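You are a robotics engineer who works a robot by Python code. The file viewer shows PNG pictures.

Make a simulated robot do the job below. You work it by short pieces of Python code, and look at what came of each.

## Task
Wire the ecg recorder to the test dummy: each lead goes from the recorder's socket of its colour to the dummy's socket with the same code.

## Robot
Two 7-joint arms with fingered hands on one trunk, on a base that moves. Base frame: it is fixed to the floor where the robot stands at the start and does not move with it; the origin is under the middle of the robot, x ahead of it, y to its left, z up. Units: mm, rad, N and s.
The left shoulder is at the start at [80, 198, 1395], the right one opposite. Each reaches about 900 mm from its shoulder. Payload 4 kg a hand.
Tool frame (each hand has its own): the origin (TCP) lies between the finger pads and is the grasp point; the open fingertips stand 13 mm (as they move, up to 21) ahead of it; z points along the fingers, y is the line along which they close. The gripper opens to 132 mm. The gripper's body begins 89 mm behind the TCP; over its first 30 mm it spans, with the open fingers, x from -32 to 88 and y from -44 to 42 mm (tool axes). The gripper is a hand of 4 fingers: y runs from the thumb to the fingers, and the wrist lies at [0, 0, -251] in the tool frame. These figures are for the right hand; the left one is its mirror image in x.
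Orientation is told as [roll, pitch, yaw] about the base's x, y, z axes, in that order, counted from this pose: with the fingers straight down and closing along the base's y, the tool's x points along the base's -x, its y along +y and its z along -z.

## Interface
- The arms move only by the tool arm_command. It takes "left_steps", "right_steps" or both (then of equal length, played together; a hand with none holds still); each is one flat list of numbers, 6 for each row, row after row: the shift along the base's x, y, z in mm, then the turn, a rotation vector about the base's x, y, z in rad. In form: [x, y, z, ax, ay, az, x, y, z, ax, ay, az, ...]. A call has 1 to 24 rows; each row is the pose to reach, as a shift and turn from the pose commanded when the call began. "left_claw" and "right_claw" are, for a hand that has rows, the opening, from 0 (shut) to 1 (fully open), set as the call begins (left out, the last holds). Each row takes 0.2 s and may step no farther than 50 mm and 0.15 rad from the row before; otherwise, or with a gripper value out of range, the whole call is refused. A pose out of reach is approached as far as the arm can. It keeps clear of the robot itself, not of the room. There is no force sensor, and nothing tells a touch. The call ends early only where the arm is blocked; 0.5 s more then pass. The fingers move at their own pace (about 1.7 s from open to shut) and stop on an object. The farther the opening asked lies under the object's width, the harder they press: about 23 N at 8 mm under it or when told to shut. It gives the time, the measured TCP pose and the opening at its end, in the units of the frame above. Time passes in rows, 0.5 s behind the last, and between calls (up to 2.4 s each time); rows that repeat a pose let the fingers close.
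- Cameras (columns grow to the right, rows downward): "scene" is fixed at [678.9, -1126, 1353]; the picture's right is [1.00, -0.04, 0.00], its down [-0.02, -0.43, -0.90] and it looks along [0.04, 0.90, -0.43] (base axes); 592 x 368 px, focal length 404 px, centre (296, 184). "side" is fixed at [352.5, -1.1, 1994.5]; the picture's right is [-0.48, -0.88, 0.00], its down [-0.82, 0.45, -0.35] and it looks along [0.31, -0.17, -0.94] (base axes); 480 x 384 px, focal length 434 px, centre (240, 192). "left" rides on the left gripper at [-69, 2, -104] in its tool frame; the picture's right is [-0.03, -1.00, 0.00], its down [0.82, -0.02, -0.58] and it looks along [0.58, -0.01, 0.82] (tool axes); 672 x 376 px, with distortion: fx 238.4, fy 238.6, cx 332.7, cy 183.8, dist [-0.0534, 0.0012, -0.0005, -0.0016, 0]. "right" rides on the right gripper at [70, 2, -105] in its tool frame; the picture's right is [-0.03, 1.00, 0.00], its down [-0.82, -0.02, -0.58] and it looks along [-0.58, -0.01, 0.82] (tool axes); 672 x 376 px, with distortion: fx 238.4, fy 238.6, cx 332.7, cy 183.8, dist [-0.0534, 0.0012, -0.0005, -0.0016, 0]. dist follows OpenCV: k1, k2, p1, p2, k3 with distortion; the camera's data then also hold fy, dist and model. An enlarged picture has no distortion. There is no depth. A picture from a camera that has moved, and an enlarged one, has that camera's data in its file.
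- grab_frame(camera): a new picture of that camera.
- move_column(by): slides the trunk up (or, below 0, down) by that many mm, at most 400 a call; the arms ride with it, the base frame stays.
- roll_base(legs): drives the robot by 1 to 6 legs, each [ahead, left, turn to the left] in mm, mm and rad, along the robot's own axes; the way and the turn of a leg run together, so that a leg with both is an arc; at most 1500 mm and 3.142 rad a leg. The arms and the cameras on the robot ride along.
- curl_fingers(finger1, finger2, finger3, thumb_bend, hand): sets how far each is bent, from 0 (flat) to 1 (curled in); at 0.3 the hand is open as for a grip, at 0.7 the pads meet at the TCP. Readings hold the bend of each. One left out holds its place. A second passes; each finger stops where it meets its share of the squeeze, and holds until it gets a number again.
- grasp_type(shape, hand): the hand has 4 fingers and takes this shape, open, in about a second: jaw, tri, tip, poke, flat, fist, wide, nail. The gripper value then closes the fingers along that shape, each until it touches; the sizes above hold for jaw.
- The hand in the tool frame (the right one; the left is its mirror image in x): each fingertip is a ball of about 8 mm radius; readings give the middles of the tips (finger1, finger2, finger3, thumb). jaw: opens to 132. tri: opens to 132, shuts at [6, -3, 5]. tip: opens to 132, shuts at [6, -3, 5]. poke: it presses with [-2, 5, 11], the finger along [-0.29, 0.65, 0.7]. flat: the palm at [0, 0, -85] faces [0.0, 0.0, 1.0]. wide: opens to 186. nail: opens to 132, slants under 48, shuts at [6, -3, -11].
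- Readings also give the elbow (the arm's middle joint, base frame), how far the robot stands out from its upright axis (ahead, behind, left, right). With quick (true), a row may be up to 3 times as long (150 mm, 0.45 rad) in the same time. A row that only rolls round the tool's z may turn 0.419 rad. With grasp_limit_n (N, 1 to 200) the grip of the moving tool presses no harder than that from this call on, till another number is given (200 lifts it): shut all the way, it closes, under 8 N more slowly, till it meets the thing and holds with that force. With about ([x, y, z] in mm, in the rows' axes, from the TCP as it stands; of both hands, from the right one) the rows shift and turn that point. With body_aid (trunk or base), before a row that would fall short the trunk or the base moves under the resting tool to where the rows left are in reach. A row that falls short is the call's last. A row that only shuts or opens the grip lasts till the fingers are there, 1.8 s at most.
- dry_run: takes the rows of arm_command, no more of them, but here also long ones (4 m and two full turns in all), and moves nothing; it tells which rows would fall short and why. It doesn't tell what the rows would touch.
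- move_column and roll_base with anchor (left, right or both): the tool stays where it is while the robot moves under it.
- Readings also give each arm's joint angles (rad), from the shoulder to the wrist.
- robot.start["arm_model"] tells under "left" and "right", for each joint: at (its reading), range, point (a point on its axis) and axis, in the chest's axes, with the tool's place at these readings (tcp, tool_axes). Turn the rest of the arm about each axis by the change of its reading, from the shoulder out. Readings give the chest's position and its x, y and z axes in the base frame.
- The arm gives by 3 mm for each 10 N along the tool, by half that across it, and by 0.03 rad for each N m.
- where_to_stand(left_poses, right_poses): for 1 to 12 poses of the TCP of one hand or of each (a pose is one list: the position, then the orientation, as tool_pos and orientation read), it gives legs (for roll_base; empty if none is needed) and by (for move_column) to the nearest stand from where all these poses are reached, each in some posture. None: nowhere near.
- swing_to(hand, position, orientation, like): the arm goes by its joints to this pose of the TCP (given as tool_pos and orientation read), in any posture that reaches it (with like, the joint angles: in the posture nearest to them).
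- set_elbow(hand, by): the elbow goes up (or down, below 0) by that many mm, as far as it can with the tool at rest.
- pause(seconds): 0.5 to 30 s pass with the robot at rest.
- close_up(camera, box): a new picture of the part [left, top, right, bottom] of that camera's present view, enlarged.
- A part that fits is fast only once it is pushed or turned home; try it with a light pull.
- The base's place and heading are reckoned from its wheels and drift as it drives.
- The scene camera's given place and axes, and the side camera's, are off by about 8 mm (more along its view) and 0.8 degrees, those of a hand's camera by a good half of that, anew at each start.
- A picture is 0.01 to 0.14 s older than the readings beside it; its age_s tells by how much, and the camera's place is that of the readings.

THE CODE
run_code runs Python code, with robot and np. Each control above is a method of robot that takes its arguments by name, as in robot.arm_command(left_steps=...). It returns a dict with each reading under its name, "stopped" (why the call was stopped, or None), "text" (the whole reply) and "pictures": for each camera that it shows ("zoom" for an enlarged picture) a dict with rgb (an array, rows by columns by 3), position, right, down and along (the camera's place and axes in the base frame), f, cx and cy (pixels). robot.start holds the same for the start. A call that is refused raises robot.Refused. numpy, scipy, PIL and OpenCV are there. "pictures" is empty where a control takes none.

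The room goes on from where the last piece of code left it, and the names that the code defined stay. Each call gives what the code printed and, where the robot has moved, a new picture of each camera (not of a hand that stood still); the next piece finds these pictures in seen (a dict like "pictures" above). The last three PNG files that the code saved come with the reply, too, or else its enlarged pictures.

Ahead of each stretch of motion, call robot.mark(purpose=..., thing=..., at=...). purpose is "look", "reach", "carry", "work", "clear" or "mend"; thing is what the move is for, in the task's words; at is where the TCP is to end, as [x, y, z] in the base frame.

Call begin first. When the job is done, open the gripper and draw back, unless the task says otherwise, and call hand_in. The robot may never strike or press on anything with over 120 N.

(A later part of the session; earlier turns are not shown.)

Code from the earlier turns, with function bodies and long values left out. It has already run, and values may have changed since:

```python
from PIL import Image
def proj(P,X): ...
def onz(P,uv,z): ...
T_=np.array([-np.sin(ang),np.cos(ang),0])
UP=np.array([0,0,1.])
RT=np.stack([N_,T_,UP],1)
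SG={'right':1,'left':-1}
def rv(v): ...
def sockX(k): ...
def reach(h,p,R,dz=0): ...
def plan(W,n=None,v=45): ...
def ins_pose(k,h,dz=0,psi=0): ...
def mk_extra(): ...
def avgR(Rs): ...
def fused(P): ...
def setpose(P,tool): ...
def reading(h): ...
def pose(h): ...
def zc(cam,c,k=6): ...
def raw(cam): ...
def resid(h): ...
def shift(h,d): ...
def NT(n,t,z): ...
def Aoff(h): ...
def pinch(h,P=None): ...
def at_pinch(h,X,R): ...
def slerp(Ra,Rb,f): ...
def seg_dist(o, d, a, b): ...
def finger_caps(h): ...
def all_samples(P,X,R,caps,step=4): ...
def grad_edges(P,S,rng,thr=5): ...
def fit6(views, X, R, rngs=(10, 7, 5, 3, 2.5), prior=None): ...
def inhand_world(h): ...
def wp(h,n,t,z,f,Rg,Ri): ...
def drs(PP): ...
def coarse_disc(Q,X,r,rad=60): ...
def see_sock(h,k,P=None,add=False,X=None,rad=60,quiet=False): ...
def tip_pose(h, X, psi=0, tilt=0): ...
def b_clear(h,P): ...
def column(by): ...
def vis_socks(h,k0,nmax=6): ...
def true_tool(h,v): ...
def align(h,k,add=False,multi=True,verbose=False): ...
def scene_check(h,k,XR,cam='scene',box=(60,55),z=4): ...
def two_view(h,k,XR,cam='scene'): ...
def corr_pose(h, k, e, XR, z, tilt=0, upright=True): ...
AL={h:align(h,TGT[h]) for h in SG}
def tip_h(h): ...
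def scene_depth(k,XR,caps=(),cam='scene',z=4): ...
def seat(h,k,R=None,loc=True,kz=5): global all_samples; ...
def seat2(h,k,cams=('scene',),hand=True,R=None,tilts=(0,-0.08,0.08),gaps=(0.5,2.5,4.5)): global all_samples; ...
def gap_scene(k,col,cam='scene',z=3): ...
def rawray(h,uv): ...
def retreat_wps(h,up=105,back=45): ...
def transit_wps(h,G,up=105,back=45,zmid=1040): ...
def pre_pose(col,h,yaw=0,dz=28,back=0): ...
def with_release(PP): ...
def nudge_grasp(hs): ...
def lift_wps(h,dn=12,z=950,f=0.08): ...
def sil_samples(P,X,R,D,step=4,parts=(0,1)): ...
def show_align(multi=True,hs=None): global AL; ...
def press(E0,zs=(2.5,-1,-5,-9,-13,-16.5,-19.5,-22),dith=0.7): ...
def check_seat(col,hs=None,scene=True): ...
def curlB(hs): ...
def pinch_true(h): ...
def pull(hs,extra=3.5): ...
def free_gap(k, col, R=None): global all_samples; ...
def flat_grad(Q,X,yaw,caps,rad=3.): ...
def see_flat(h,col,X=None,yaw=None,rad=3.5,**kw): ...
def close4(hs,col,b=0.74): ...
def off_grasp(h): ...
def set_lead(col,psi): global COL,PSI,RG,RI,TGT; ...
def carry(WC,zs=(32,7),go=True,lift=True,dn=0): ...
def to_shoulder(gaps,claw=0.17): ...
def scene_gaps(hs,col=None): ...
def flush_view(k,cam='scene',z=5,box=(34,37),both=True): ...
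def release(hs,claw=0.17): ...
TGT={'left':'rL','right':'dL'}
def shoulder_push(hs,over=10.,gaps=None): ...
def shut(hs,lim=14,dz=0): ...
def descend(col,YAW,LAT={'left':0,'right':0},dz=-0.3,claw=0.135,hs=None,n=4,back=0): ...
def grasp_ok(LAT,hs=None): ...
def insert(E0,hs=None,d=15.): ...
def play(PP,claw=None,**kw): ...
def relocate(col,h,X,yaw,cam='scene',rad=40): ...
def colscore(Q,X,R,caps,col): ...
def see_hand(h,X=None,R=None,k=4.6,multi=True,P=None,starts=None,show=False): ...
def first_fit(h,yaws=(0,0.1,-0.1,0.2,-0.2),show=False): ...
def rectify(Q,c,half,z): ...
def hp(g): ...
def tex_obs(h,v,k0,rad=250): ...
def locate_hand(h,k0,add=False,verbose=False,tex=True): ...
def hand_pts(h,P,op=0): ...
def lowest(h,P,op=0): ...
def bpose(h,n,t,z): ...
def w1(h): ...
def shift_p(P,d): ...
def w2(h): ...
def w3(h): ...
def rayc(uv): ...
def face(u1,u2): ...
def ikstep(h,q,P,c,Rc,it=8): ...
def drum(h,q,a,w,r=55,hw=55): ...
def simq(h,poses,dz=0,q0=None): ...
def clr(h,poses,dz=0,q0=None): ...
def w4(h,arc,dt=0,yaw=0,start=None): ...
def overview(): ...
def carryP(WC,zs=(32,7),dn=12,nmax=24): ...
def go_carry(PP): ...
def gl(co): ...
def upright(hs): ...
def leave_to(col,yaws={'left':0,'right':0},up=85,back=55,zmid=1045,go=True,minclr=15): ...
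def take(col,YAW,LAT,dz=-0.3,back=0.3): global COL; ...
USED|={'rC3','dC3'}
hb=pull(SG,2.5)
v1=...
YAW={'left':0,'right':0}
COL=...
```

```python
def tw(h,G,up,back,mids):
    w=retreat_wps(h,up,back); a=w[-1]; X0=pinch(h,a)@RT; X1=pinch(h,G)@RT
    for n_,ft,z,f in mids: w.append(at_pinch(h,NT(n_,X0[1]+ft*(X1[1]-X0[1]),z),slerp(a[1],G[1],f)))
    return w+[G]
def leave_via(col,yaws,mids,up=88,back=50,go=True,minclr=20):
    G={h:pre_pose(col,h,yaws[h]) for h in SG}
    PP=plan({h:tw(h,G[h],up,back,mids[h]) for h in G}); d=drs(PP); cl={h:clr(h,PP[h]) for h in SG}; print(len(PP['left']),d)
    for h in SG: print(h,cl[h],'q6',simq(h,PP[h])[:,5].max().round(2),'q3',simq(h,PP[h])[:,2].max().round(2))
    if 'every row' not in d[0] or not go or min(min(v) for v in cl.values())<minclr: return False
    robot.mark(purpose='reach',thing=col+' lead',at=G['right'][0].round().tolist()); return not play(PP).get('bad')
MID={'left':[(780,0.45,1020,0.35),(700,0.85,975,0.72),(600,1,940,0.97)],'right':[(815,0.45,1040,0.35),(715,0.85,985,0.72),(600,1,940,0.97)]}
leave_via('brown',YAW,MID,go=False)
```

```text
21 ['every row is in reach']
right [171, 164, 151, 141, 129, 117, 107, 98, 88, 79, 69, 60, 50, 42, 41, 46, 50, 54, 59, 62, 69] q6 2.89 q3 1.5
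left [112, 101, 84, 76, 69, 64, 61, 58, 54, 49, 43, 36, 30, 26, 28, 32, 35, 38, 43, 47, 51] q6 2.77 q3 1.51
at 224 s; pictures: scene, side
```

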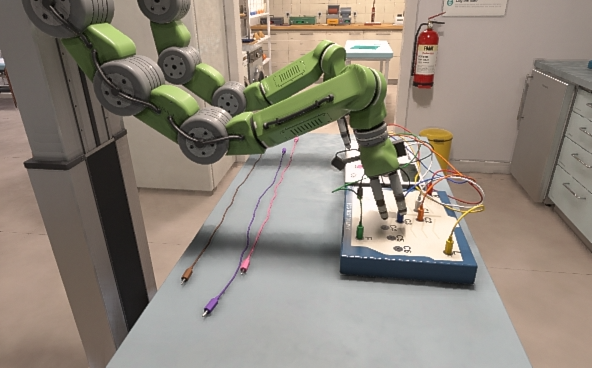

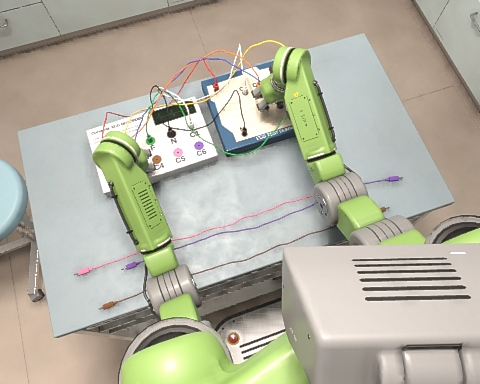

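```python
for dz in (0,30,45,70):
    print(dz,[(k,psi,round(float(reach(h,*ins_pose(k,h,-12,psi),dz=dz)[0]),2)) for k,h,psi in (('dC4','right',-0.35),('dC5','right',1.2),('dC6','right',0.85),('rC4','left',0),('rC5','left',0),('rC6','left',0))])
G={h:pre_pose('brown',h,0) for h in SG}
for nm,M_ in (('a',MID),('b',{'left':[(790,0.6,1015,0.35),(720,1.15,965,0.72),(615,1.12,932,0.97)],'right':[(815,0.6,1035,0.35),(730,1.25,970,0.72),(620,1.2,932,0.97)]})):
    PP=plan({h:tw(h,G[h],88,50,M_[h]) for h in G})
    for dz in (0,45):
        for h in SG:
            Q_=simq(h,PP[h],dz); print(nm,dz,h,'q6',Q_[6:,5].round(2).tolist(),'clr',min(clr(h,PP[h],dz)))
```

```text
0 [('dC4', -0.35, 0.57), ('dC5', 1.2, 0.16), ('dC6', 0.85, 0.15), ('rC4', 0, 0.54), ('rC5', 0, 0.58), ('rC6', 0, 0.59)]
30 [('dC4', -0.35, 0.5), ('dC5', 1.2, 0.09), ('dC6', 0.85, 0.08), ('rC4', 0, 0.46), ('rC5', 0, 0.49), ('rC6', 0, 0.52)]
45 [('dC4', -0.35, 0.47), ('dC5', 1.2, 0.05), ('dC6', 0.85, 0.05), ('rC4', 0, 0.42), ('rC5', 0, 0.46), ('rC6', 0, 0.48)]
70 [('dC4', -0.35, 0.42), ('dC5', 1.2, -0.01), ('dC6', 0.85, -0.01), ('rC4', 0, 0.37), ('rC5', 0, 0.4), ('rC6', 0, 0.43)]
a 0 right q6 [2.89, 2.87, 2.85, 2.82, 2.77, 2.71, 2.64, 2.57, 2.52, 2.47, 2.43, 2.39, 2.36, 2.34, 2.36] clr 41
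a 0 left q6 [2.75, 2.73, 2.69, 2.66, 2.61, 2.55, 2.49, 2.43, 2.36, 2.3, 2.25, 2.2, 2.16, 2.14, 2.13] clr 26
a 45 right q6 [2.8, 2.82, 2.82, 2.79, 2.75, 2.69, 2.62, 2.56, 2.5, 2.46, 2.42, 2.38, 2.35, 2.34, 2.36] clr 45
a 45 left q6 [2.66, 2.65, 2.63, 2.59, 2.55, 2.5, 2.45, 2.39, 2.33, 2.27, 2.22, 2.18, 2.14, 2.12, 2.11] clr 29
b 0 right q6 [2.87, 2.86, 2.83, 2.78, 2.71, 2.62, 2.52, 2.42, 2.34, 2.28, 2.23, 2.2, 2.18, 2.19, 2.27, 2.41] clr 26
b 0 left q6 [2.73, 2.7, 2.66, 2.61, 2.55, 2.48, 2.4, 2.32, 2.25, 2.2, 2.15, 2.11, 2.08, 2.05, 2.08, 2.15] clr 18
b 45 right q6 [2.78, 2.79, 2.78, 2.74, 2.67, 2.58, 2.48, 2.38, 2.3, 2.25, 2.21, 2.18, 2.16, 2.17, 2.25, 2.39] clr 33
b 45 left q6 [2.63, 2.61, 2.58, 2.54, 2.49, 2.42, 2.34, 2.27, 2.2, 2.15, 2.11, 2.07, 2.05, 2.03, 2.05, 2.13] clr 22
at 224 s; pictures: none, as the robot has not moved
```

```python
def tw(h,G,up,back,mids):
    w=retreat_wps(h,up,back); a=w[-1]; X0=pinch(h,a)@RT; X1=pinch(h,G)@RT
    for n_,ft,z,f,ph in mids: w.append(at_pinch(h,NT(n_,X0[1]+ft*(X1[1]-X0[1]),z),rv(-ph*T_)@slerp(a[1],G[1],f)))
    return w+[G]
MID={'left':[(785,0.45,1025,0.3,0.22),(705,0.85,975,0.72,0.15),(600,1,938,0.97,0.02)],'right':[(820,0.45,1045,0.3,0.28),(720,0.85,985,0.72,0.2),(600,1,938,0.97,0.02)]}
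PP=plan({h:tw(h,G[h],88,50,MID[h]) for h in G}); q6=max(simq(h,PP[h])[:,5].max() for h in SG); print(q6,[[round(lowest(h,P,22)) for P in PP[h]] for h in SG])
if leave_via('brown',YAW,MID,go=q6<2.72,minclr=18):
    COL='brown'; SEE={h:see_flat(h,'brown') for h in SG}
    Image.fromarray(np.hstack([SEE[h][2] for h in SG])).save('a.png')
```

```text
2.728250897321073 [[971, 1003, 1029, 1029, 1028, 1027, 1026, 1025, 1023, 1015, 1006, 996, 986, 976, 967, 961, 955, 949, 942, 934, 924, 908], [969, 1001, 1026, 1027, 1023, 1017, 1012, 1007, 1002, 995, 987, 980, 973, 967, 960, 955, 950, 946, 940, 934, 925, 908]]
22 ['every row is in reach']
right [171, 165, 153, 137, 119, 101, 85, 71, 62, 55, 50, 46, 43, 42, 43, 47, 50, 53, 56, 59, 64, 69] q6 2.73 q3 1.15
left [112, 103, 86, 74, 64, 56, 48, 40, 35, 31, 28, 25, 24, 25, 28, 31, 33, 36, 40, 43, 47, 51] q6 2.68 q3 1.3
at 224 s; pictures: scene, side
```

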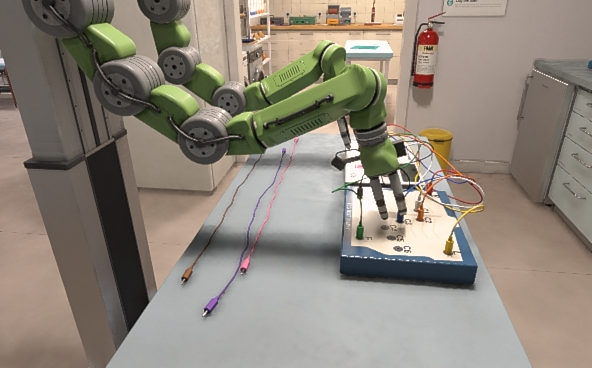

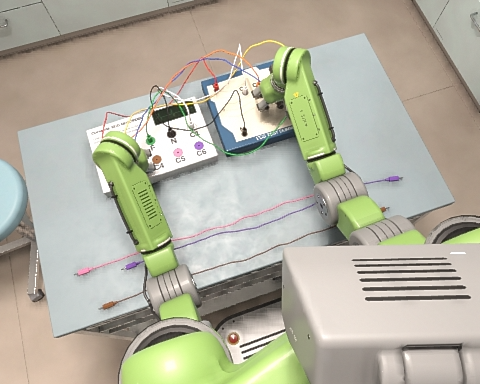

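```python
if leave_via('brown',YAW,MID,minclr=18):
    COL='brown'; SEE={h:see_flat(h,'brown') for h in SG}
    Image.fromarray(np.hstack([SEE[h][2] for h in SG])).save('a.png')
    Image.fromarray(np.hstack([flush_view(k) for k in ('dC3','rC3','dC2','rC2')])).save('b.png')
```

```text
22 ['every row is in reach']
right [171, 165, 153, 137, 119, 101, 85, 71, 62, 55, 50, 46, 43, 42, 43, 47, 50, 53, 56, 59, 64, 69] q6 2.73 q3 1.15
left [112, 103, 86, 74, 64, 56, 48, 40, 35, 31, 28, 25, 24, 25, 28, 31, 33, 36, 40, 43, 47, 51] q6 2.68 q3 1.3
right res [ 1.6  2.2 -0.9 -1.3  1.1  3.9] q [-0.41 -0.85  1.02  1.29  0.98  2.47 -0.72] elbz 1080.4
left res [-0.7  0.2 -0.5 -1.9  1.9 -2.6] q [-0.24 -0.99  1.19  1.2   1.17  2.17 -0.52] elbz 1099.8
right brown d [-0.5 -1.9 -0.1] zsize -0.3 yaw -0.7 232 0.38 pinch in plug [-24.1   0.3  29.3]
left brown d [ 0.6 -0.1  0.1] zsize 0.6 yaw 2.1 211 0.31 pinch in plug [-22.3   0.5  28.9]
at 230 s; pictures: scene, right, left, side, a.png, b.png
```

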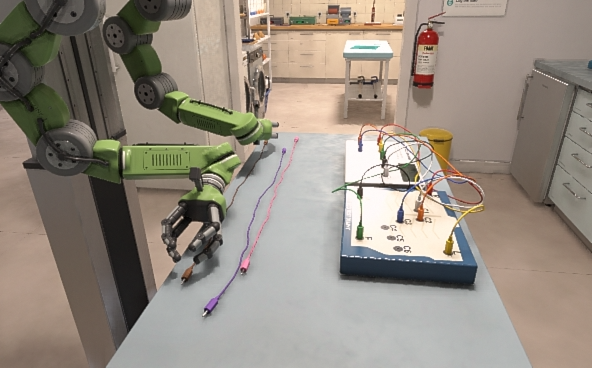

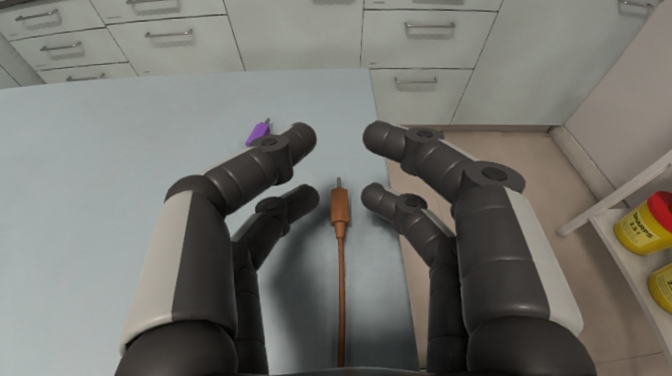

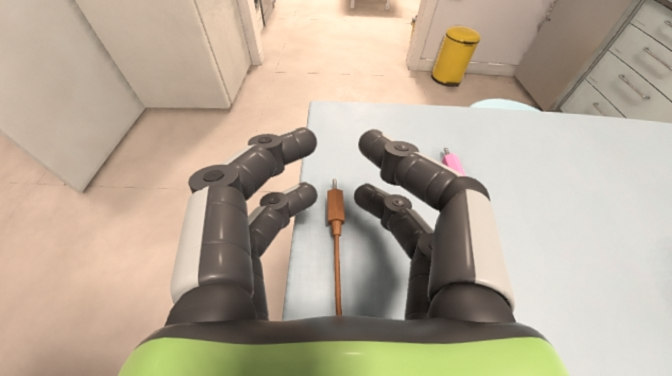

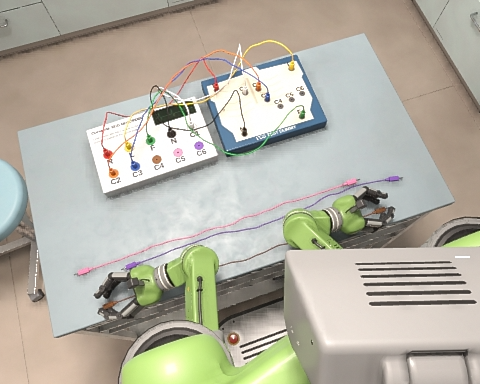

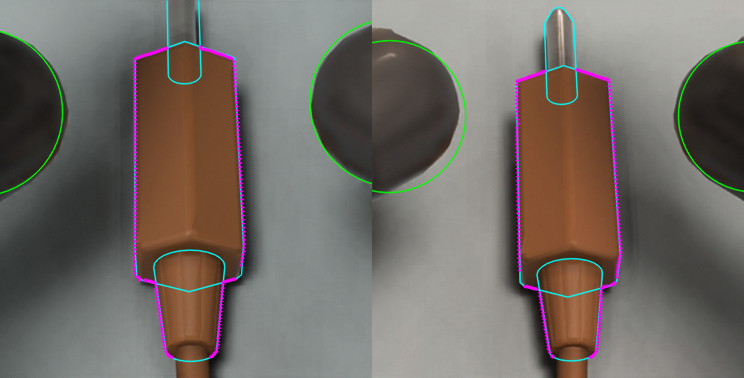

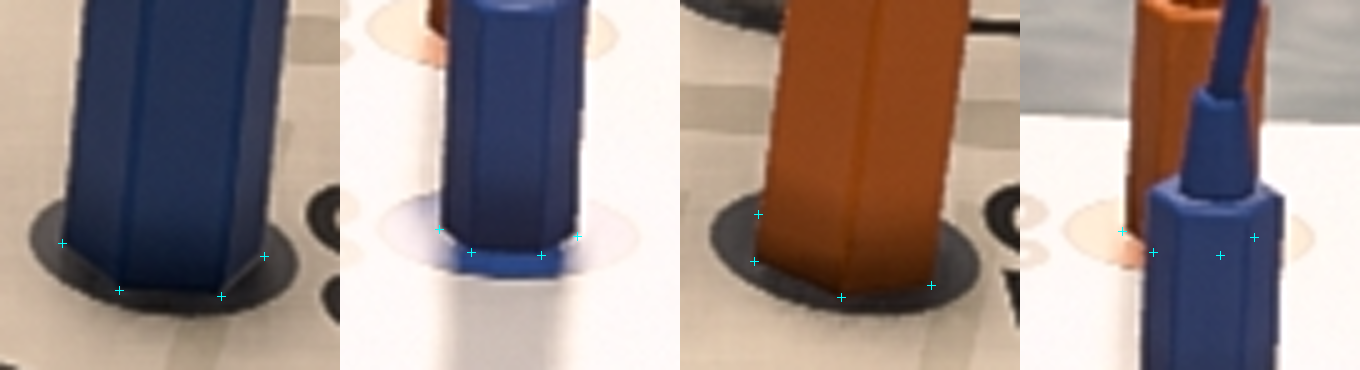

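```python
YAW={'left':-0.015,'right':0.0}; LAT={'left':0.3,'right':0}
take('brown',YAW,LAT,back=0.3)
```

```text
right res [ 0.5  1.5 -1.  -4.1  0.   2. ] q [-0.4  -0.78  0.94  1.24  1.04  2.42 -0.62] elbz 1070.0
left res [-1.   0.5  0.4 -1.1  1.  -3.9] q [-0.23 -0.89  1.12  1.11  1.19  2.16 -0.45] elbz 1088.9
right brown d [0.2 0.5 0.1] zsize 0.3 yaw -0.5 240 0.64 pinch in plug [-21.6  -0.8   1.1]
   off [-0.23 -0.11 -0.2 ]
left brown d [0.1 0.2 0.3] zsize 1.1 yaw 2.0 215 0.72 pinch in plug [-22.5  -0.3   1.3]
   off [-0.57 -0.22 -0.2 ]
right res [-0.2  1.2 -0.8 -3.3  2.7  2.1] q [-0.4  -0.8   0.99  1.18  1.06  2.4  -0.58] elbz 1076.2
left res [-0.2 -0.9 -0.4 -1.6  0.5 -2. ] q [-0.24 -0.88  1.11  1.1   1.19  2.16 -0.44] elbz 1093.2
right [[17.4, 4.8, 4.2], [-17.4, 13.9, 4.5], [-17.7, -9.8, 5.0], [17.8, -5.7, 4.7]]
left [[-18.9, 6.0, 4.8], [18.3, 11.3, 5.0], [17.8, -11.7, 5.0], [-18.1, -5.0, 3.5]]
right inl 130/160 along -21.2 ecc 0.8 theta 73.4 side -1.9 roll 5 tip [-8.22  0.61 38.72]
left inl 119/151 along -21.7 ecc 1.2 theta 72.2 side 0.3 roll -3 tip [ 8.25  0.01 39.35]
at 233 s; pictures: scene, right, left, side, a.png, b.png
```

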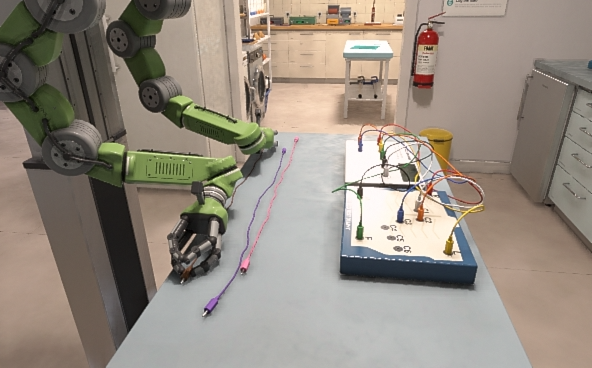

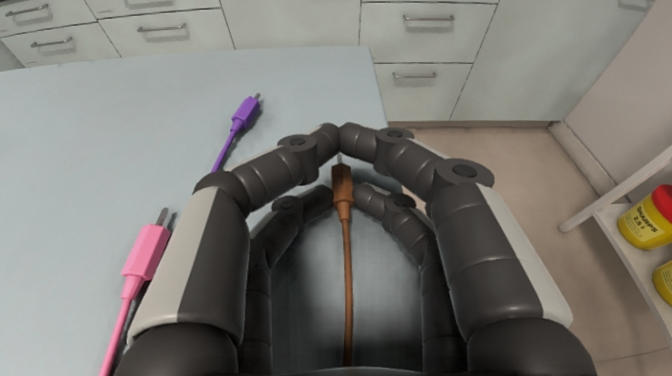

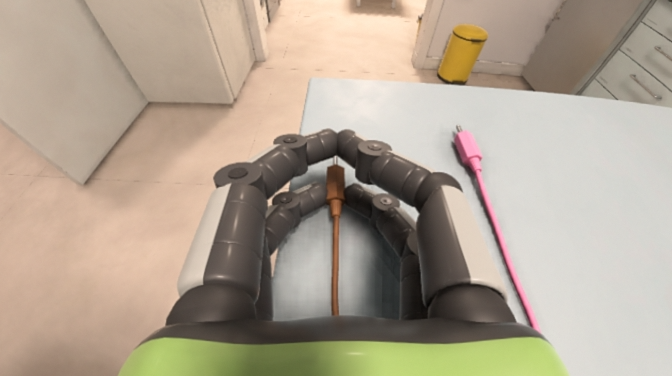

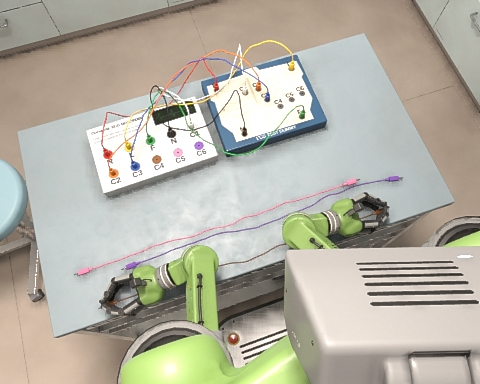

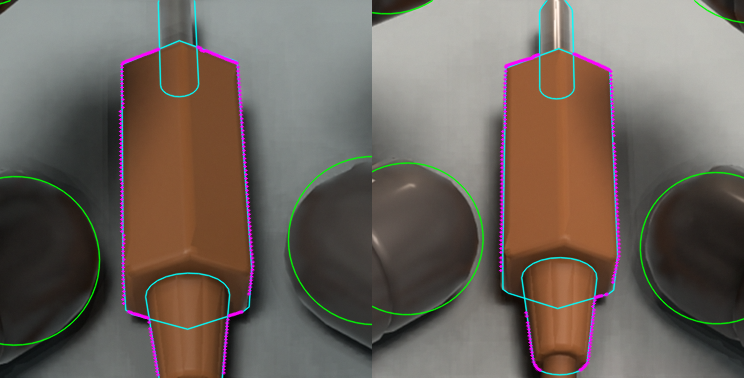

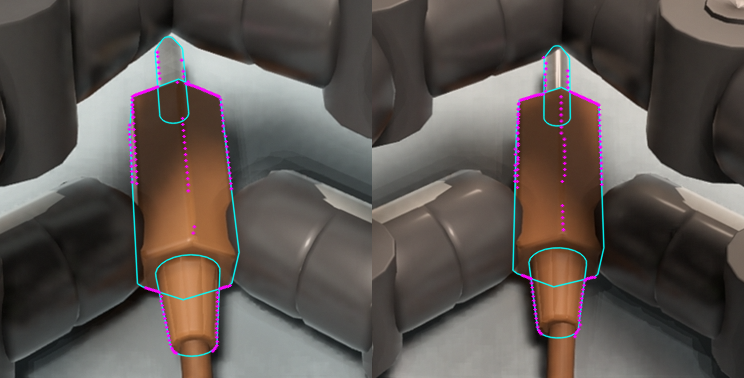

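```python
Av,Bv=overview()
def gmask(im):
    im=im.astype(float); r_,g_,b_=im[...,0],im[...,1],im[...,2]; return (g_>r_*1.35)&(g_>b_*1.1)&(g_>35)
from scipy import ndimage as ndi
mA=gmask(Av['rgb']); dB=ndi.distance_transform_edt(~gmask(Bv['rgb']))
GC=[]
for x_ in list(range(664,400,-12)):
    ys=np.where(mA[215:390,x_])[0]+215
    if not len(ys): continue
    ys=ys[ys<ys.min()+14]; uv=(x_+.5,ys.mean()+.5); zz=np.arange(930,1040,1.); Xs=np.array([onz(Av,uv,z_) for z_ in zz]); u_=proj(Bv,Xs); dd=dB[np.clip(u_[:,1].astype(int),0,dB.shape[0]-1),np.clip(u_[:,0].astype(int),0,dB.shape[1]-1)]
    ok_=zz[dd<0.6]; print(x_,(Xs[dd.argmin()]@RT).round(),ok_.tolist()[::2])
```

```text
664 [ 882. -302.  986.] [986.0, 988.0, 990.0, 1010.0, 1012.0, 1014.0, 1029.0]
652 [ 881. -289.  991.] [991.0, 993.0, 995.0, 997.0, 999.0, 1001.0, 1003.0, 1005.0, 1007.0]
640 [ 882. -279.  981.] [981.0, 983.0, 985.0, 987.0, 991.0, 993.0, 995.0, 997.0, 999.0, 1001.0, 1021.0]
628 [ 884. -270.  965.] [965.0, 967.0, 969.0, 997.0, 999.0, 1001.0]
616 [ 884. -261.  942.] [942.0, 944.0, 996.0, 1005.0, 1007.0]
604 [ 849. -231.  988.] [988.0, 990.0, 995.0, 997.0]
592 [ 843. -218.  982.] [982.0, 984.0, 987.0]
580 [ 838. -205.  976.] [976.0, 978.0, 980.0]
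568 [ 834. -193.  968.] [968.0, 970.0, 972.0]
556 [ 827. -180.  959.] [959.0, 961.0]
544 [ 822. -167.  950.] [950.0, 952.0]
532 [ 821. -155.  943.] [943.0]
520 [ 820. -144.  938.] [938.0, 940.0]
508 [ 821. -133.  933.] [933.0, 935.0]
496 [ 823. -122.  930.] [930.0, 932.0]
484 [ 825. -111.  930.] []
472 [ 827. -101.  930.] []
460 [832. -91. 930.] []
448 [838. -81. 930.] []
436 [845. -72. 930.] []
424 [855. -64. 930.] []
412 [867. -57. 930.] []
at 233 s; pictures: a.png
```

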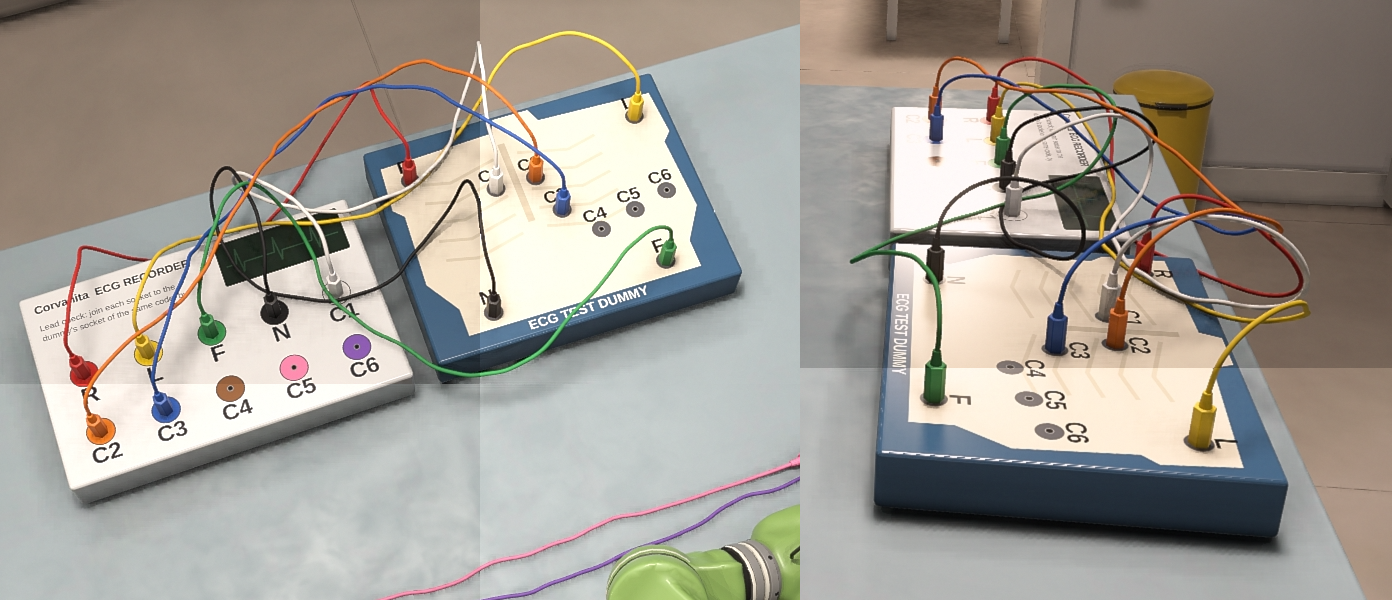

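```python
GCAB=np.array([NT(*p_) for p_ in [(880,-311,960),(880,-309,975),(880,-303,987),(875,-287,999),(868,-272,1001),(862,-258,1000),(855,-245,996),(849,-231,989),(838,-205,978),(827,-180,960)]])
def dens(Pn,k=4): return np.vstack([np.linspace(a,b,k,endpoint=False) for a,b in zip(Pn,Pn[1:])]+[Pn[-1:]])
def hand_sph(h,P,op):
    p,R=P; s=SG[h]; Cs=[]; rs=[]
    for x in (-18,18):
        for sy in (-1,1):
            o=op if (x*s<0 or op>15) else 0
            ch=np.array([[x,sy*(8+o/2),5],[x,sy*(27+o*0.42),-11],[x,sy*(42+o*0.25),-42],[x,sy*(36+o*0.05),-89]],float); D=dens(ch,5); Cs+=list(D); rs+=list(np.interp(np.arange(len(D)),[0,5,10,15],[8,10.5,11,11]))
    for x in np.arange(-22,79,20):
        for y in (-30,0,30) if x<40 else (0,): Cs.append([x*s,y,-103]); rs.append(14)
    return p+np.array(Cs)@R.T,np.array(rs)
def plug_sph(k): z=np.array([6,13,20,26,33,40,50,60,70]); return sockX(k)+z[:,None]*UP,np.array([7,7,7,7,3.5,2,2,2,2])
def gapto(h,k,psi,obs):
    out=[]
    for O,ro in obs:
        m=99
        for dz,op in ((4,11),(5,22),(11,22),(18,22),(10,0),(30,11)):
            C,r_=hand_sph(h,ins_pose(k,h,dz,psi),op); m=min(m,(np.linalg.norm(C[:,None]-O[None],axis=2)-r_[:,None]-ro[None]).min())
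        out.append(round(m))
    return out
GO=(dens(GCAB),np.full(len(dens(GCAB)),2.))
for k_,nb in (('dC4',('dF','dC3')),('dC5',('dF','dC3','dC4')),('dC6',('dF','dC5','dC4'))):
    print(k_,nb,'+green cable')
    for psi in (-0.7,-0.5,-0.35,-0.2,0,0.2,0.45,0.7,0.85,1.0,1.2,1.4): print('   ',psi,gapto('right',k_,psi,[plug_sph(o) for o in nb]+[GO]),round(float(reach('right',*ins_pose(k_,'right',-5,psi))[0]),2))
```

```text
dC4 ('dF', 'dC3') +green cable
    -0.7 [7, 1, -11] 0.69
    -0.5 [6, 7, -9] 0.62
    -0.35 [6, 11, -10] 0.56
    -0.2 [-4, 14, -10] 0.51
    0 [-12, 19, -8] 0.43
    0.2 [-2, 22, 2] 0.36
    0.45 [11, 26, -8] 0.29
    0.7 [19, 29, -11] 0.23
    0.85 [15, 28, -9] 0.21
    1.0 [10, 26, -9] 0.2
    1.2 [-1, 22, -9] 0.18
    1.4 [-11, 19, -11] 0.17
dC5 ('dF', 'dC3', 'dC4') +green cable
    -0.7 [-10, 7, -12, -12] 0.64
    -0.5 [-7, 8, -6, -5] 0.57
    -0.35 [-1, 13, -2, 2] 0.52
    -0.2 [4, 19, -7, 9] 0.46
    0 [11, 26, -11, 7] 0.39
    0.2 [11, 32, -8, -4] 0.32
    0.45 [2, 40, 1, -12] 0.25
    0.7 [-7, 47, 7, -12] 0.2
    0.85 [-11, 50, 10, -11] 0.18
    1.0 [-5, 53, 13, -3] 0.16
    1.2 [2, 55, 17, 2] 0.14
    1.4 [-1, 54, 21, 4] 0.12
dC6 ('dF', 'dC5', 'dC4') +green cable
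    -0.7 [13, -11, -2, 9] 0.6
    -0.5 [24, -5, -4, 18] 0.53
    -0.35 [26, -1, 4, 21] 0.47
    -0.2 [20, -6, 14, 16] 0.41
    0 [7, -10, 14, 7] 0.34
    0.2 [-1, -9, 18, 1] 0.28
    0.45 [-3, 0, 28, 2] 0.21
    0.7 [12, 5, 35, 16] 0.16
    0.85 [14, 8, 40, 19] 0.14
    1.0 [15, 12, 45, 22] 0.12
    1.2 [21, 15, 51, 26] 0.09
    1.4 [29, 19, 56, 32] 0.03
at 233 s; pictures: none, as the robot has not moved
```

```python
def wp(h,n,t,z,f,*a):
    ph=a[0] if len(a)==3 else 0; Rg,Ri=a[-2:]
    return at_pinch(h,NT(n,t,z),rv(-ph*T_)@slerp(Rg,Ri,f))
set_lead('brown',{'left':0.,'right':0.45})
WC={'left':[(760,295,1040,.4,0.1),(900,255,1125,.85,0.05),(975,195,1135,1),(905,118,1090,1)],'right':[(775,-380,1045,.4,0.15),(920,-345,1125,.85,0.05),(1010,-305,1135,1),(947,-268,1085,1)]}
PC,ok=carryP(WC,dn=25)
for h in SG: print(simq(h,PC[h])[:,5].round(2).tolist())
```

```text
sep [722, 716, 709, 704, 698, 694, 688, 682, 673, 664, 656, 647, 638, 627, 613, 598, 565, 522, 487, 453, 420, 388, 385, 382, 380, 379, 379]
right clr [66, 63, 57, 52, 46, 42, 36, 46, 62, 82, 101, 120] q end [ 0.11  0.74 -0.23  1.53  2.51  2.27  0.24]
left clr [51, 46, 42, 39, 33, 29, 28, 41, 59, 77, 94, 110] q end [-0.07  0.43  0.02  1.72  2.24  2.35  0.76]
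27 ['every row is in reach']
[2.43, 2.47, 2.5, 2.51, 2.53, 2.55, 2.58, 2.6, 2.63, 2.71, 2.77, 2.84, 2.89, 2.93, 2.96, 2.97, 2.87, 2.57, 2.47, 2.53, 2.63, 2.79, 2.7, 2.59, 2.48, 2.36, 2.27]
[2.22, 2.28, 2.32, 2.37, 2.41, 2.46, 2.5, 2.55, 2.6, 2.67, 2.73, 2.78, 2.83, 2.87, 2.89, 2.9, 2.85, 2.73, 2.69, 2.73, 2.82, 2.92, 2.85, 2.73, 2.59, 2.46, 2.35]
at 233 s; pictures: scene, side
```

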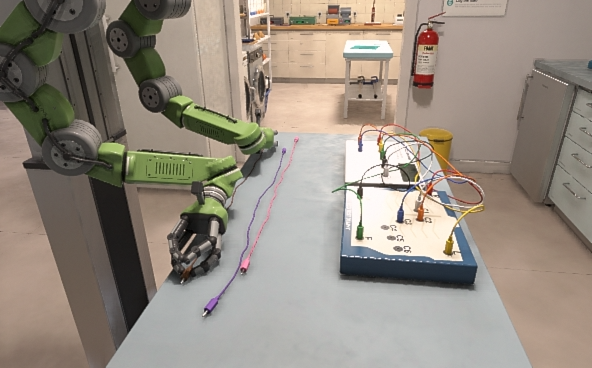

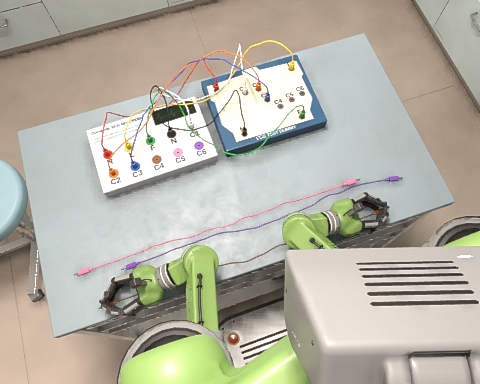

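```python
WC={'left':[(770,295,1035,.4,0.18),(905,255,1115,.85,0.2),(985,195,1130,1,0.1),(908,118,1082,1,0.12)],'right':[(785,-380,1040,.4,0.25),(925,-345,1115,.85,0.2),(1015,-305,1130,1,0.05),(949,-268,1078,1,0.08)]}
PC,ok=carryP(WC,dn=25)
q6=max(simq(h,PC[h])[:,5].max() for h in SG); print(q6)
if ok and q6<2.8 and go_carry(PC): show_align()
```

```text
sep [722, 716, 709, 704, 699, 695, 690, 685, 678, 669, 661, 653, 644, 634, 623, 610, 592, 556, 516, 482, 450, 418, 388, 385, 382, 380, 379, 379]
right clr [66, 63, 58, 53, 49, 43, 37, 39, 51, 66, 82, 97] q end [0.11 0.49 0.28 1.23 2.54 2.21 0.27]
left clr [51, 46, 42, 39, 33, 30, 26, 35, 49, 65, 79, 91] q end [-0.07  0.21  0.46  1.44  2.3   2.25  0.82]
28 ['every row is in reach']
2.6870547904620246
left res [ 1.7 -1.  -1.8  0.8 -4.8  5.2] q [-0.07  0.2   0.45  1.47  2.29  2.26  0.82] elbz 1076.8
right res [ 0.   0.2 -0.5 -3.8 -4.6  1.6] q [0.11 0.42 0.41 1.18 2.55 2.2  0.28] elbz 1112.3
right dC6 rC6 +12 marks (0.05) vn [-0.2 -0.1 -2.  -3.  -3.5  1.9] read [ 0.   0.2 -0.5]
right inl 142/162 along -20.9 ecc 0.2 theta 73.4 side -1.7 roll 4 tip [-8.31  0.53 38.78]
   TIP-SOCK (n,t,z) [ 0.1  -0.24  5.01] axis [0.003, 0.0]
   B clear [3.8 2.9]
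left rC5 rC6 +14 marks (0.04) vn [ 0.8 -1.3 -1.6  0.9 -6.8  5.2] read [ 1.7 -1.  -1.8]
left inl 114/139 along -21.8 ecc 1.2 theta 72.0 side -0.1 roll 1 tip [ 8.14 -0.32 39.39]
   TIP-SOCK (n,t,z) [ 1.18 -0.6   5.5 ] axis [0.004, 0.008]
   B clear [2.4 3.9]
at 241 s; pictures: scene, right, left, side, a.png
```

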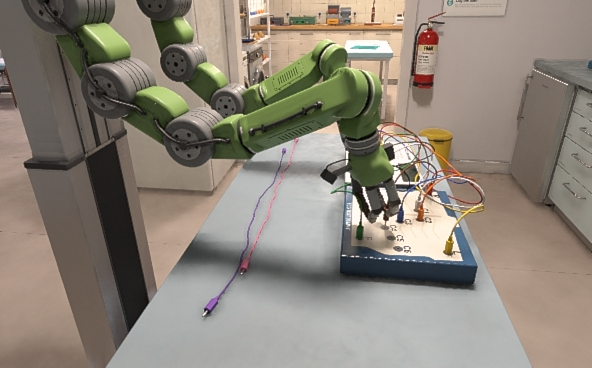

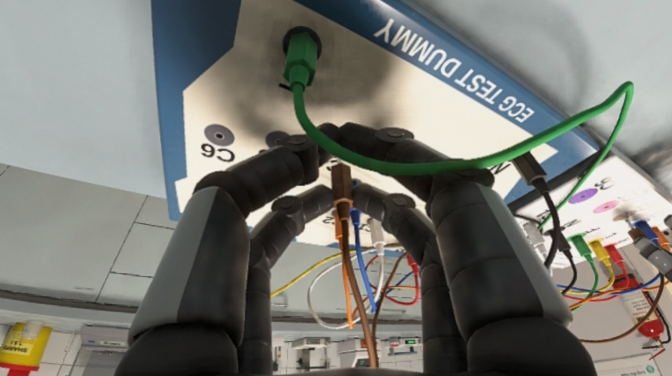

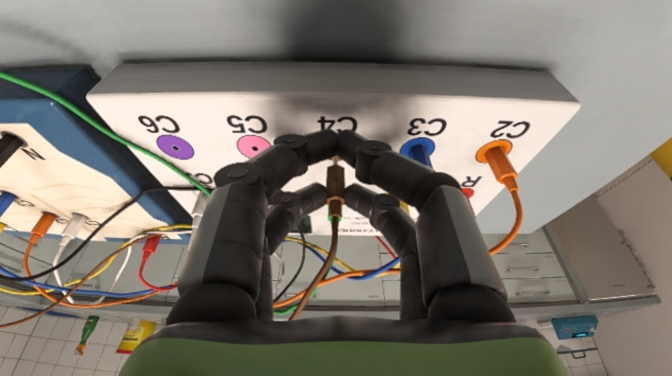

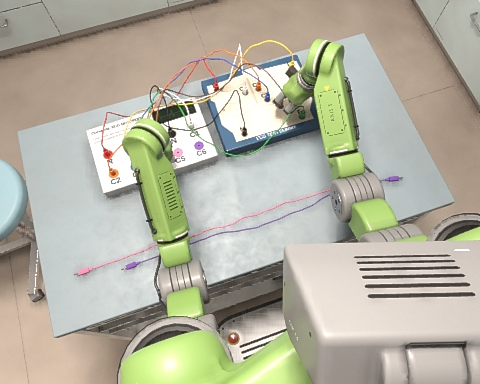

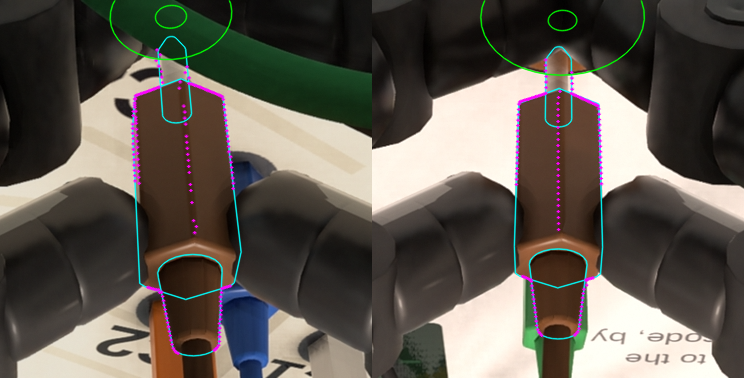

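```python
tv=two_view('right',TGT['right'],AL['right'][1],cam='scene'); Image.fromarray(tv[2]).save('b.png')
if np.linalg.norm((tv[0]-AL['right'][0])[:2])<1.0:
    GP,g1,g2=insert(AL); print(GP,g1,g2)
```

```text
2view right 33 TIP-SOCK [ 0.26 -0.19  4.91] axis [0.007, 0.002] disc px [ 0.04 -0.04]
right res [ 1.6  0.7  3.4 -3.6 -7.6  2.1] q [0.11 0.43 0.37 1.16 2.59 2.13 0.31] elbz 1109.0
left res [  0.8  -0.6   4.4  -1.2 -12.1   5.1] q [-0.06  0.2   0.41  1.47  2.35  2.2   0.86] elbz 1071.6
right dC6 rC6 +12 marks (0.05) vn [ 0.3 -0.1  3.6 -2.9 -6.5  2.7] read [1.6 0.7 3.4]
   gap about 5.9 load 5.6 B [8.5 7.6]
left rC6 +14 marks (0.03) vn [  0.4  -1.    4.1  -1.6 -11.8   5.2] read [ 0.8 -0.6  4.4]
   gap about 5.9 load 5.6 B [7.1 8.6]
right dC6 rC6 +12 marks (0.05) vn [ 0.3 -0.1  3.6 -2.9 -6.5  2.7] read [1.6 0.7 3.4]
   SEAT dC4 gap 6.04 tilt [-0.01, -0.008] inl 104 109 [(-1.2, 59), (7.8, 91), (7.8, 92), (6.0, 103), (6.0, 104)] pinch (n,t,z) [ 0.3  0.2 26.2]
   tips [ 8.5 17.8 18.6  7.6]
left rC6 +14 marks (0.03) vn [  0.4  -1.    4.1  -1.6 -11.8   5.2] read [ 0.8 -0.6  4.4]
   SEAT rC4 gap 5.84 tilt [0.002, -0.001] inl 118 145 [(1.5, 85), (2.3, 98), (3.4, 96), (5.8, 117), (5.8, 118)] pinch (n,t,z) [-1.7  0.1 26.5]
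   tips [ 7.1 18.6 18.4  8.6]
{'right': np.float64(6.036958817344271), 'left': np.float64(5.842815714772428)} {'right': np.float64(5.882073255780438), 'left': np.float64(5.919209755877046)} {'right': np.float64(6.036958817344271), 'left': np.float64(5.842815714772428)}
at 242 s; pictures: scene, right, left, side, b.png, a.png
```

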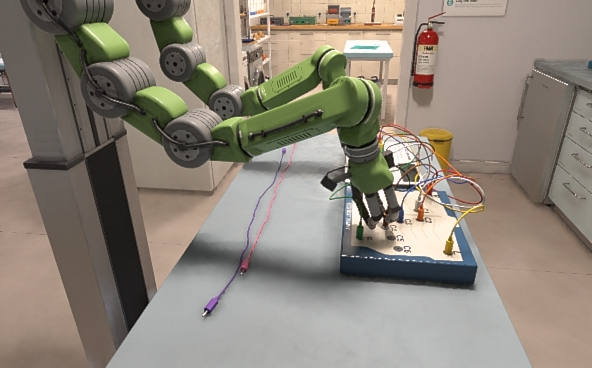

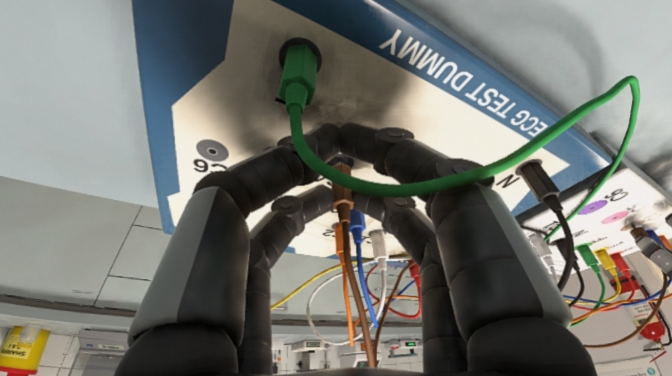

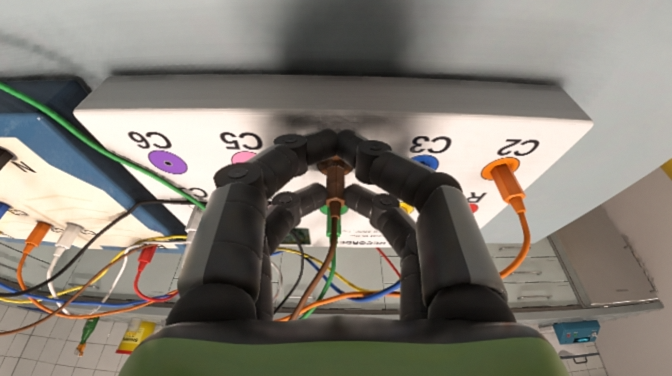

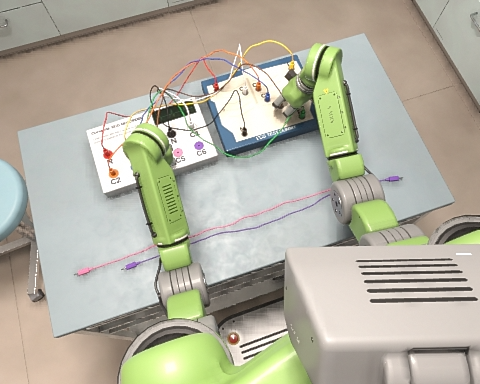

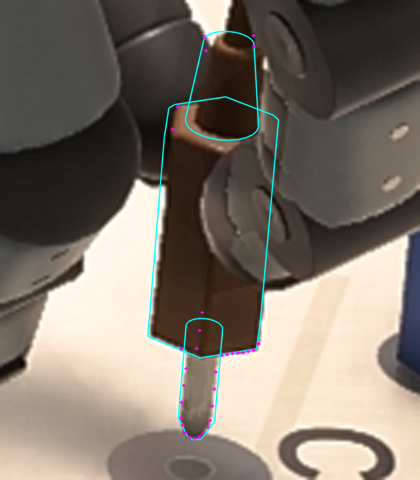

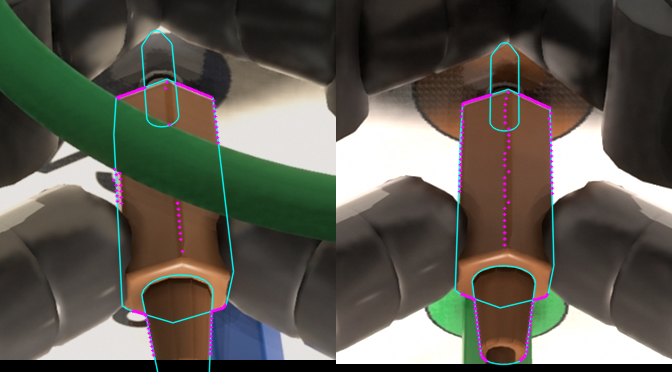

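```python
GP=to_shoulder(GP); print(GP)
```

```text
right res [ 0.6  0.9 -0.6 -1.6 -1.6  3.3] q [0.1  0.39 0.41 1.22 2.56 2.16 0.31] elbz 1105.1
left res [-0.5 -0.7 -1.7 -1.1 -2.1 -1.9] q [-0.06  0.19  0.45  1.48  2.31  2.26  0.81] elbz 1077.5
right dC4 dC6 rC6 +11 marks (0.09) vn [ 0.4  0.5 -1.5 -1.1 -2.9  3.1] read [ 0.6  0.9 -0.6]
   SEAT dC4 gap 4.97 tilt [-0.029, -0.002] inl 116 138 [(0.8, 64), (4.8, 98), (2.2, 101), (5.0, 116), (5.0, 116)] pinch (n,t,z) [ 0.6  0.6 41.3]
   tips [21.7 33.2 33.3 20.5]
left rC4 rC6 +13 marks (0.05) vn [-0.9 -0.6 -1.1 -1.3 -2.6 -2.7] read [-0.5 -0.7 -1.7]
   SEAT rC4 gap 4.83 tilt [-0.006, -0.001] inl 141 158 [(0.3, 95), (3.4, 112), (5.0, 124), (4.8, 141), (4.8, 141)] pinch (n,t,z) [-1.5  0.6 39.5]
   tips [20.6 31.  31.9 20.7]
{'right': np.float64(4.969660984490815), 'left': np.float64(4.825337633897902)}
at 245 s; pictures: scene, right, left, side, a.png
```

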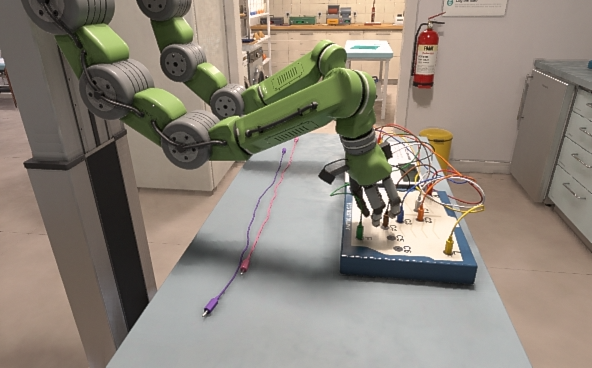

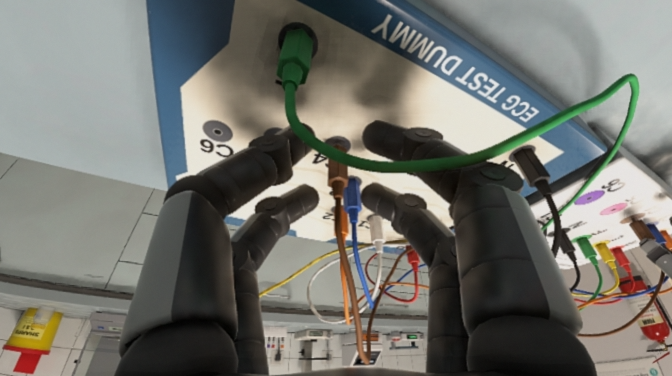

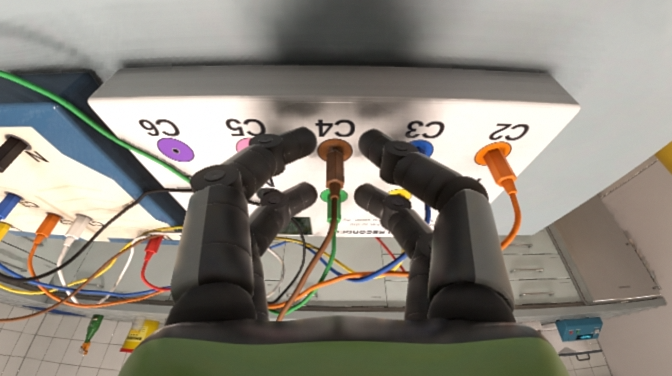

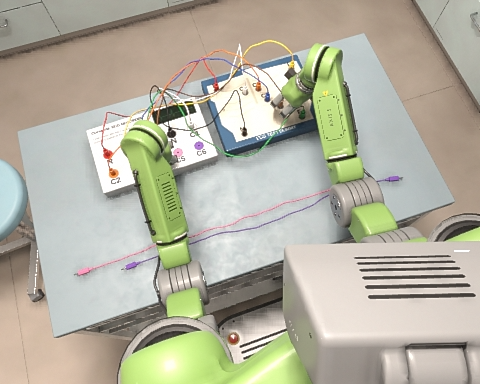

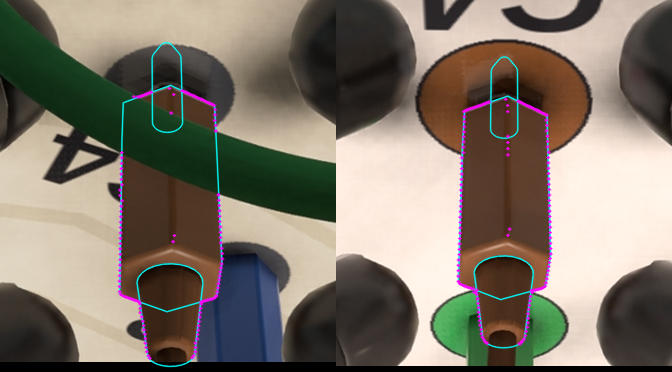

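```python
print(shoulder_push(SG,10))
```

```text
right res [  1.6   1.5   9.7   0.1 -23.6   5.7] q [0.1  0.39 0.38 1.22 2.6  2.1  0.34] elbz 1103.3
left res [  0.    0.2   9.7  -6.5 -22.5  -3. ] q [-0.06  0.2   0.42  1.48  2.35  2.19  0.85] elbz 1071.7
took 2.3
right dC6 rC6 +12 marks (0.05) vn [  0.7   0.6   8.9  -0.5 -22.7   5.1] read [1.6 1.5 9.7]
   pinch [-0.3 -0.1 33.9] load mm 10.4 A [[-18.3, 7.4, 5.0], [-17.7, -8.8, 5.0]]
left rC6 +12 marks (0.04) vn [ -1.3  -0.5   9.3  -6.  -23.2  -2.9] read [0.  0.2 9.7]
   pinch [-2.9  0.  33.9] load mm 10.4 A [[17.4, 7.9, 6.2], [18.2, -7.9, 6.2]]
{'right': np.float64(33.85057772221205), 'left': np.float64(33.91029697004228)}
at 247 s; pictures: scene, right, left, side, a.png
```

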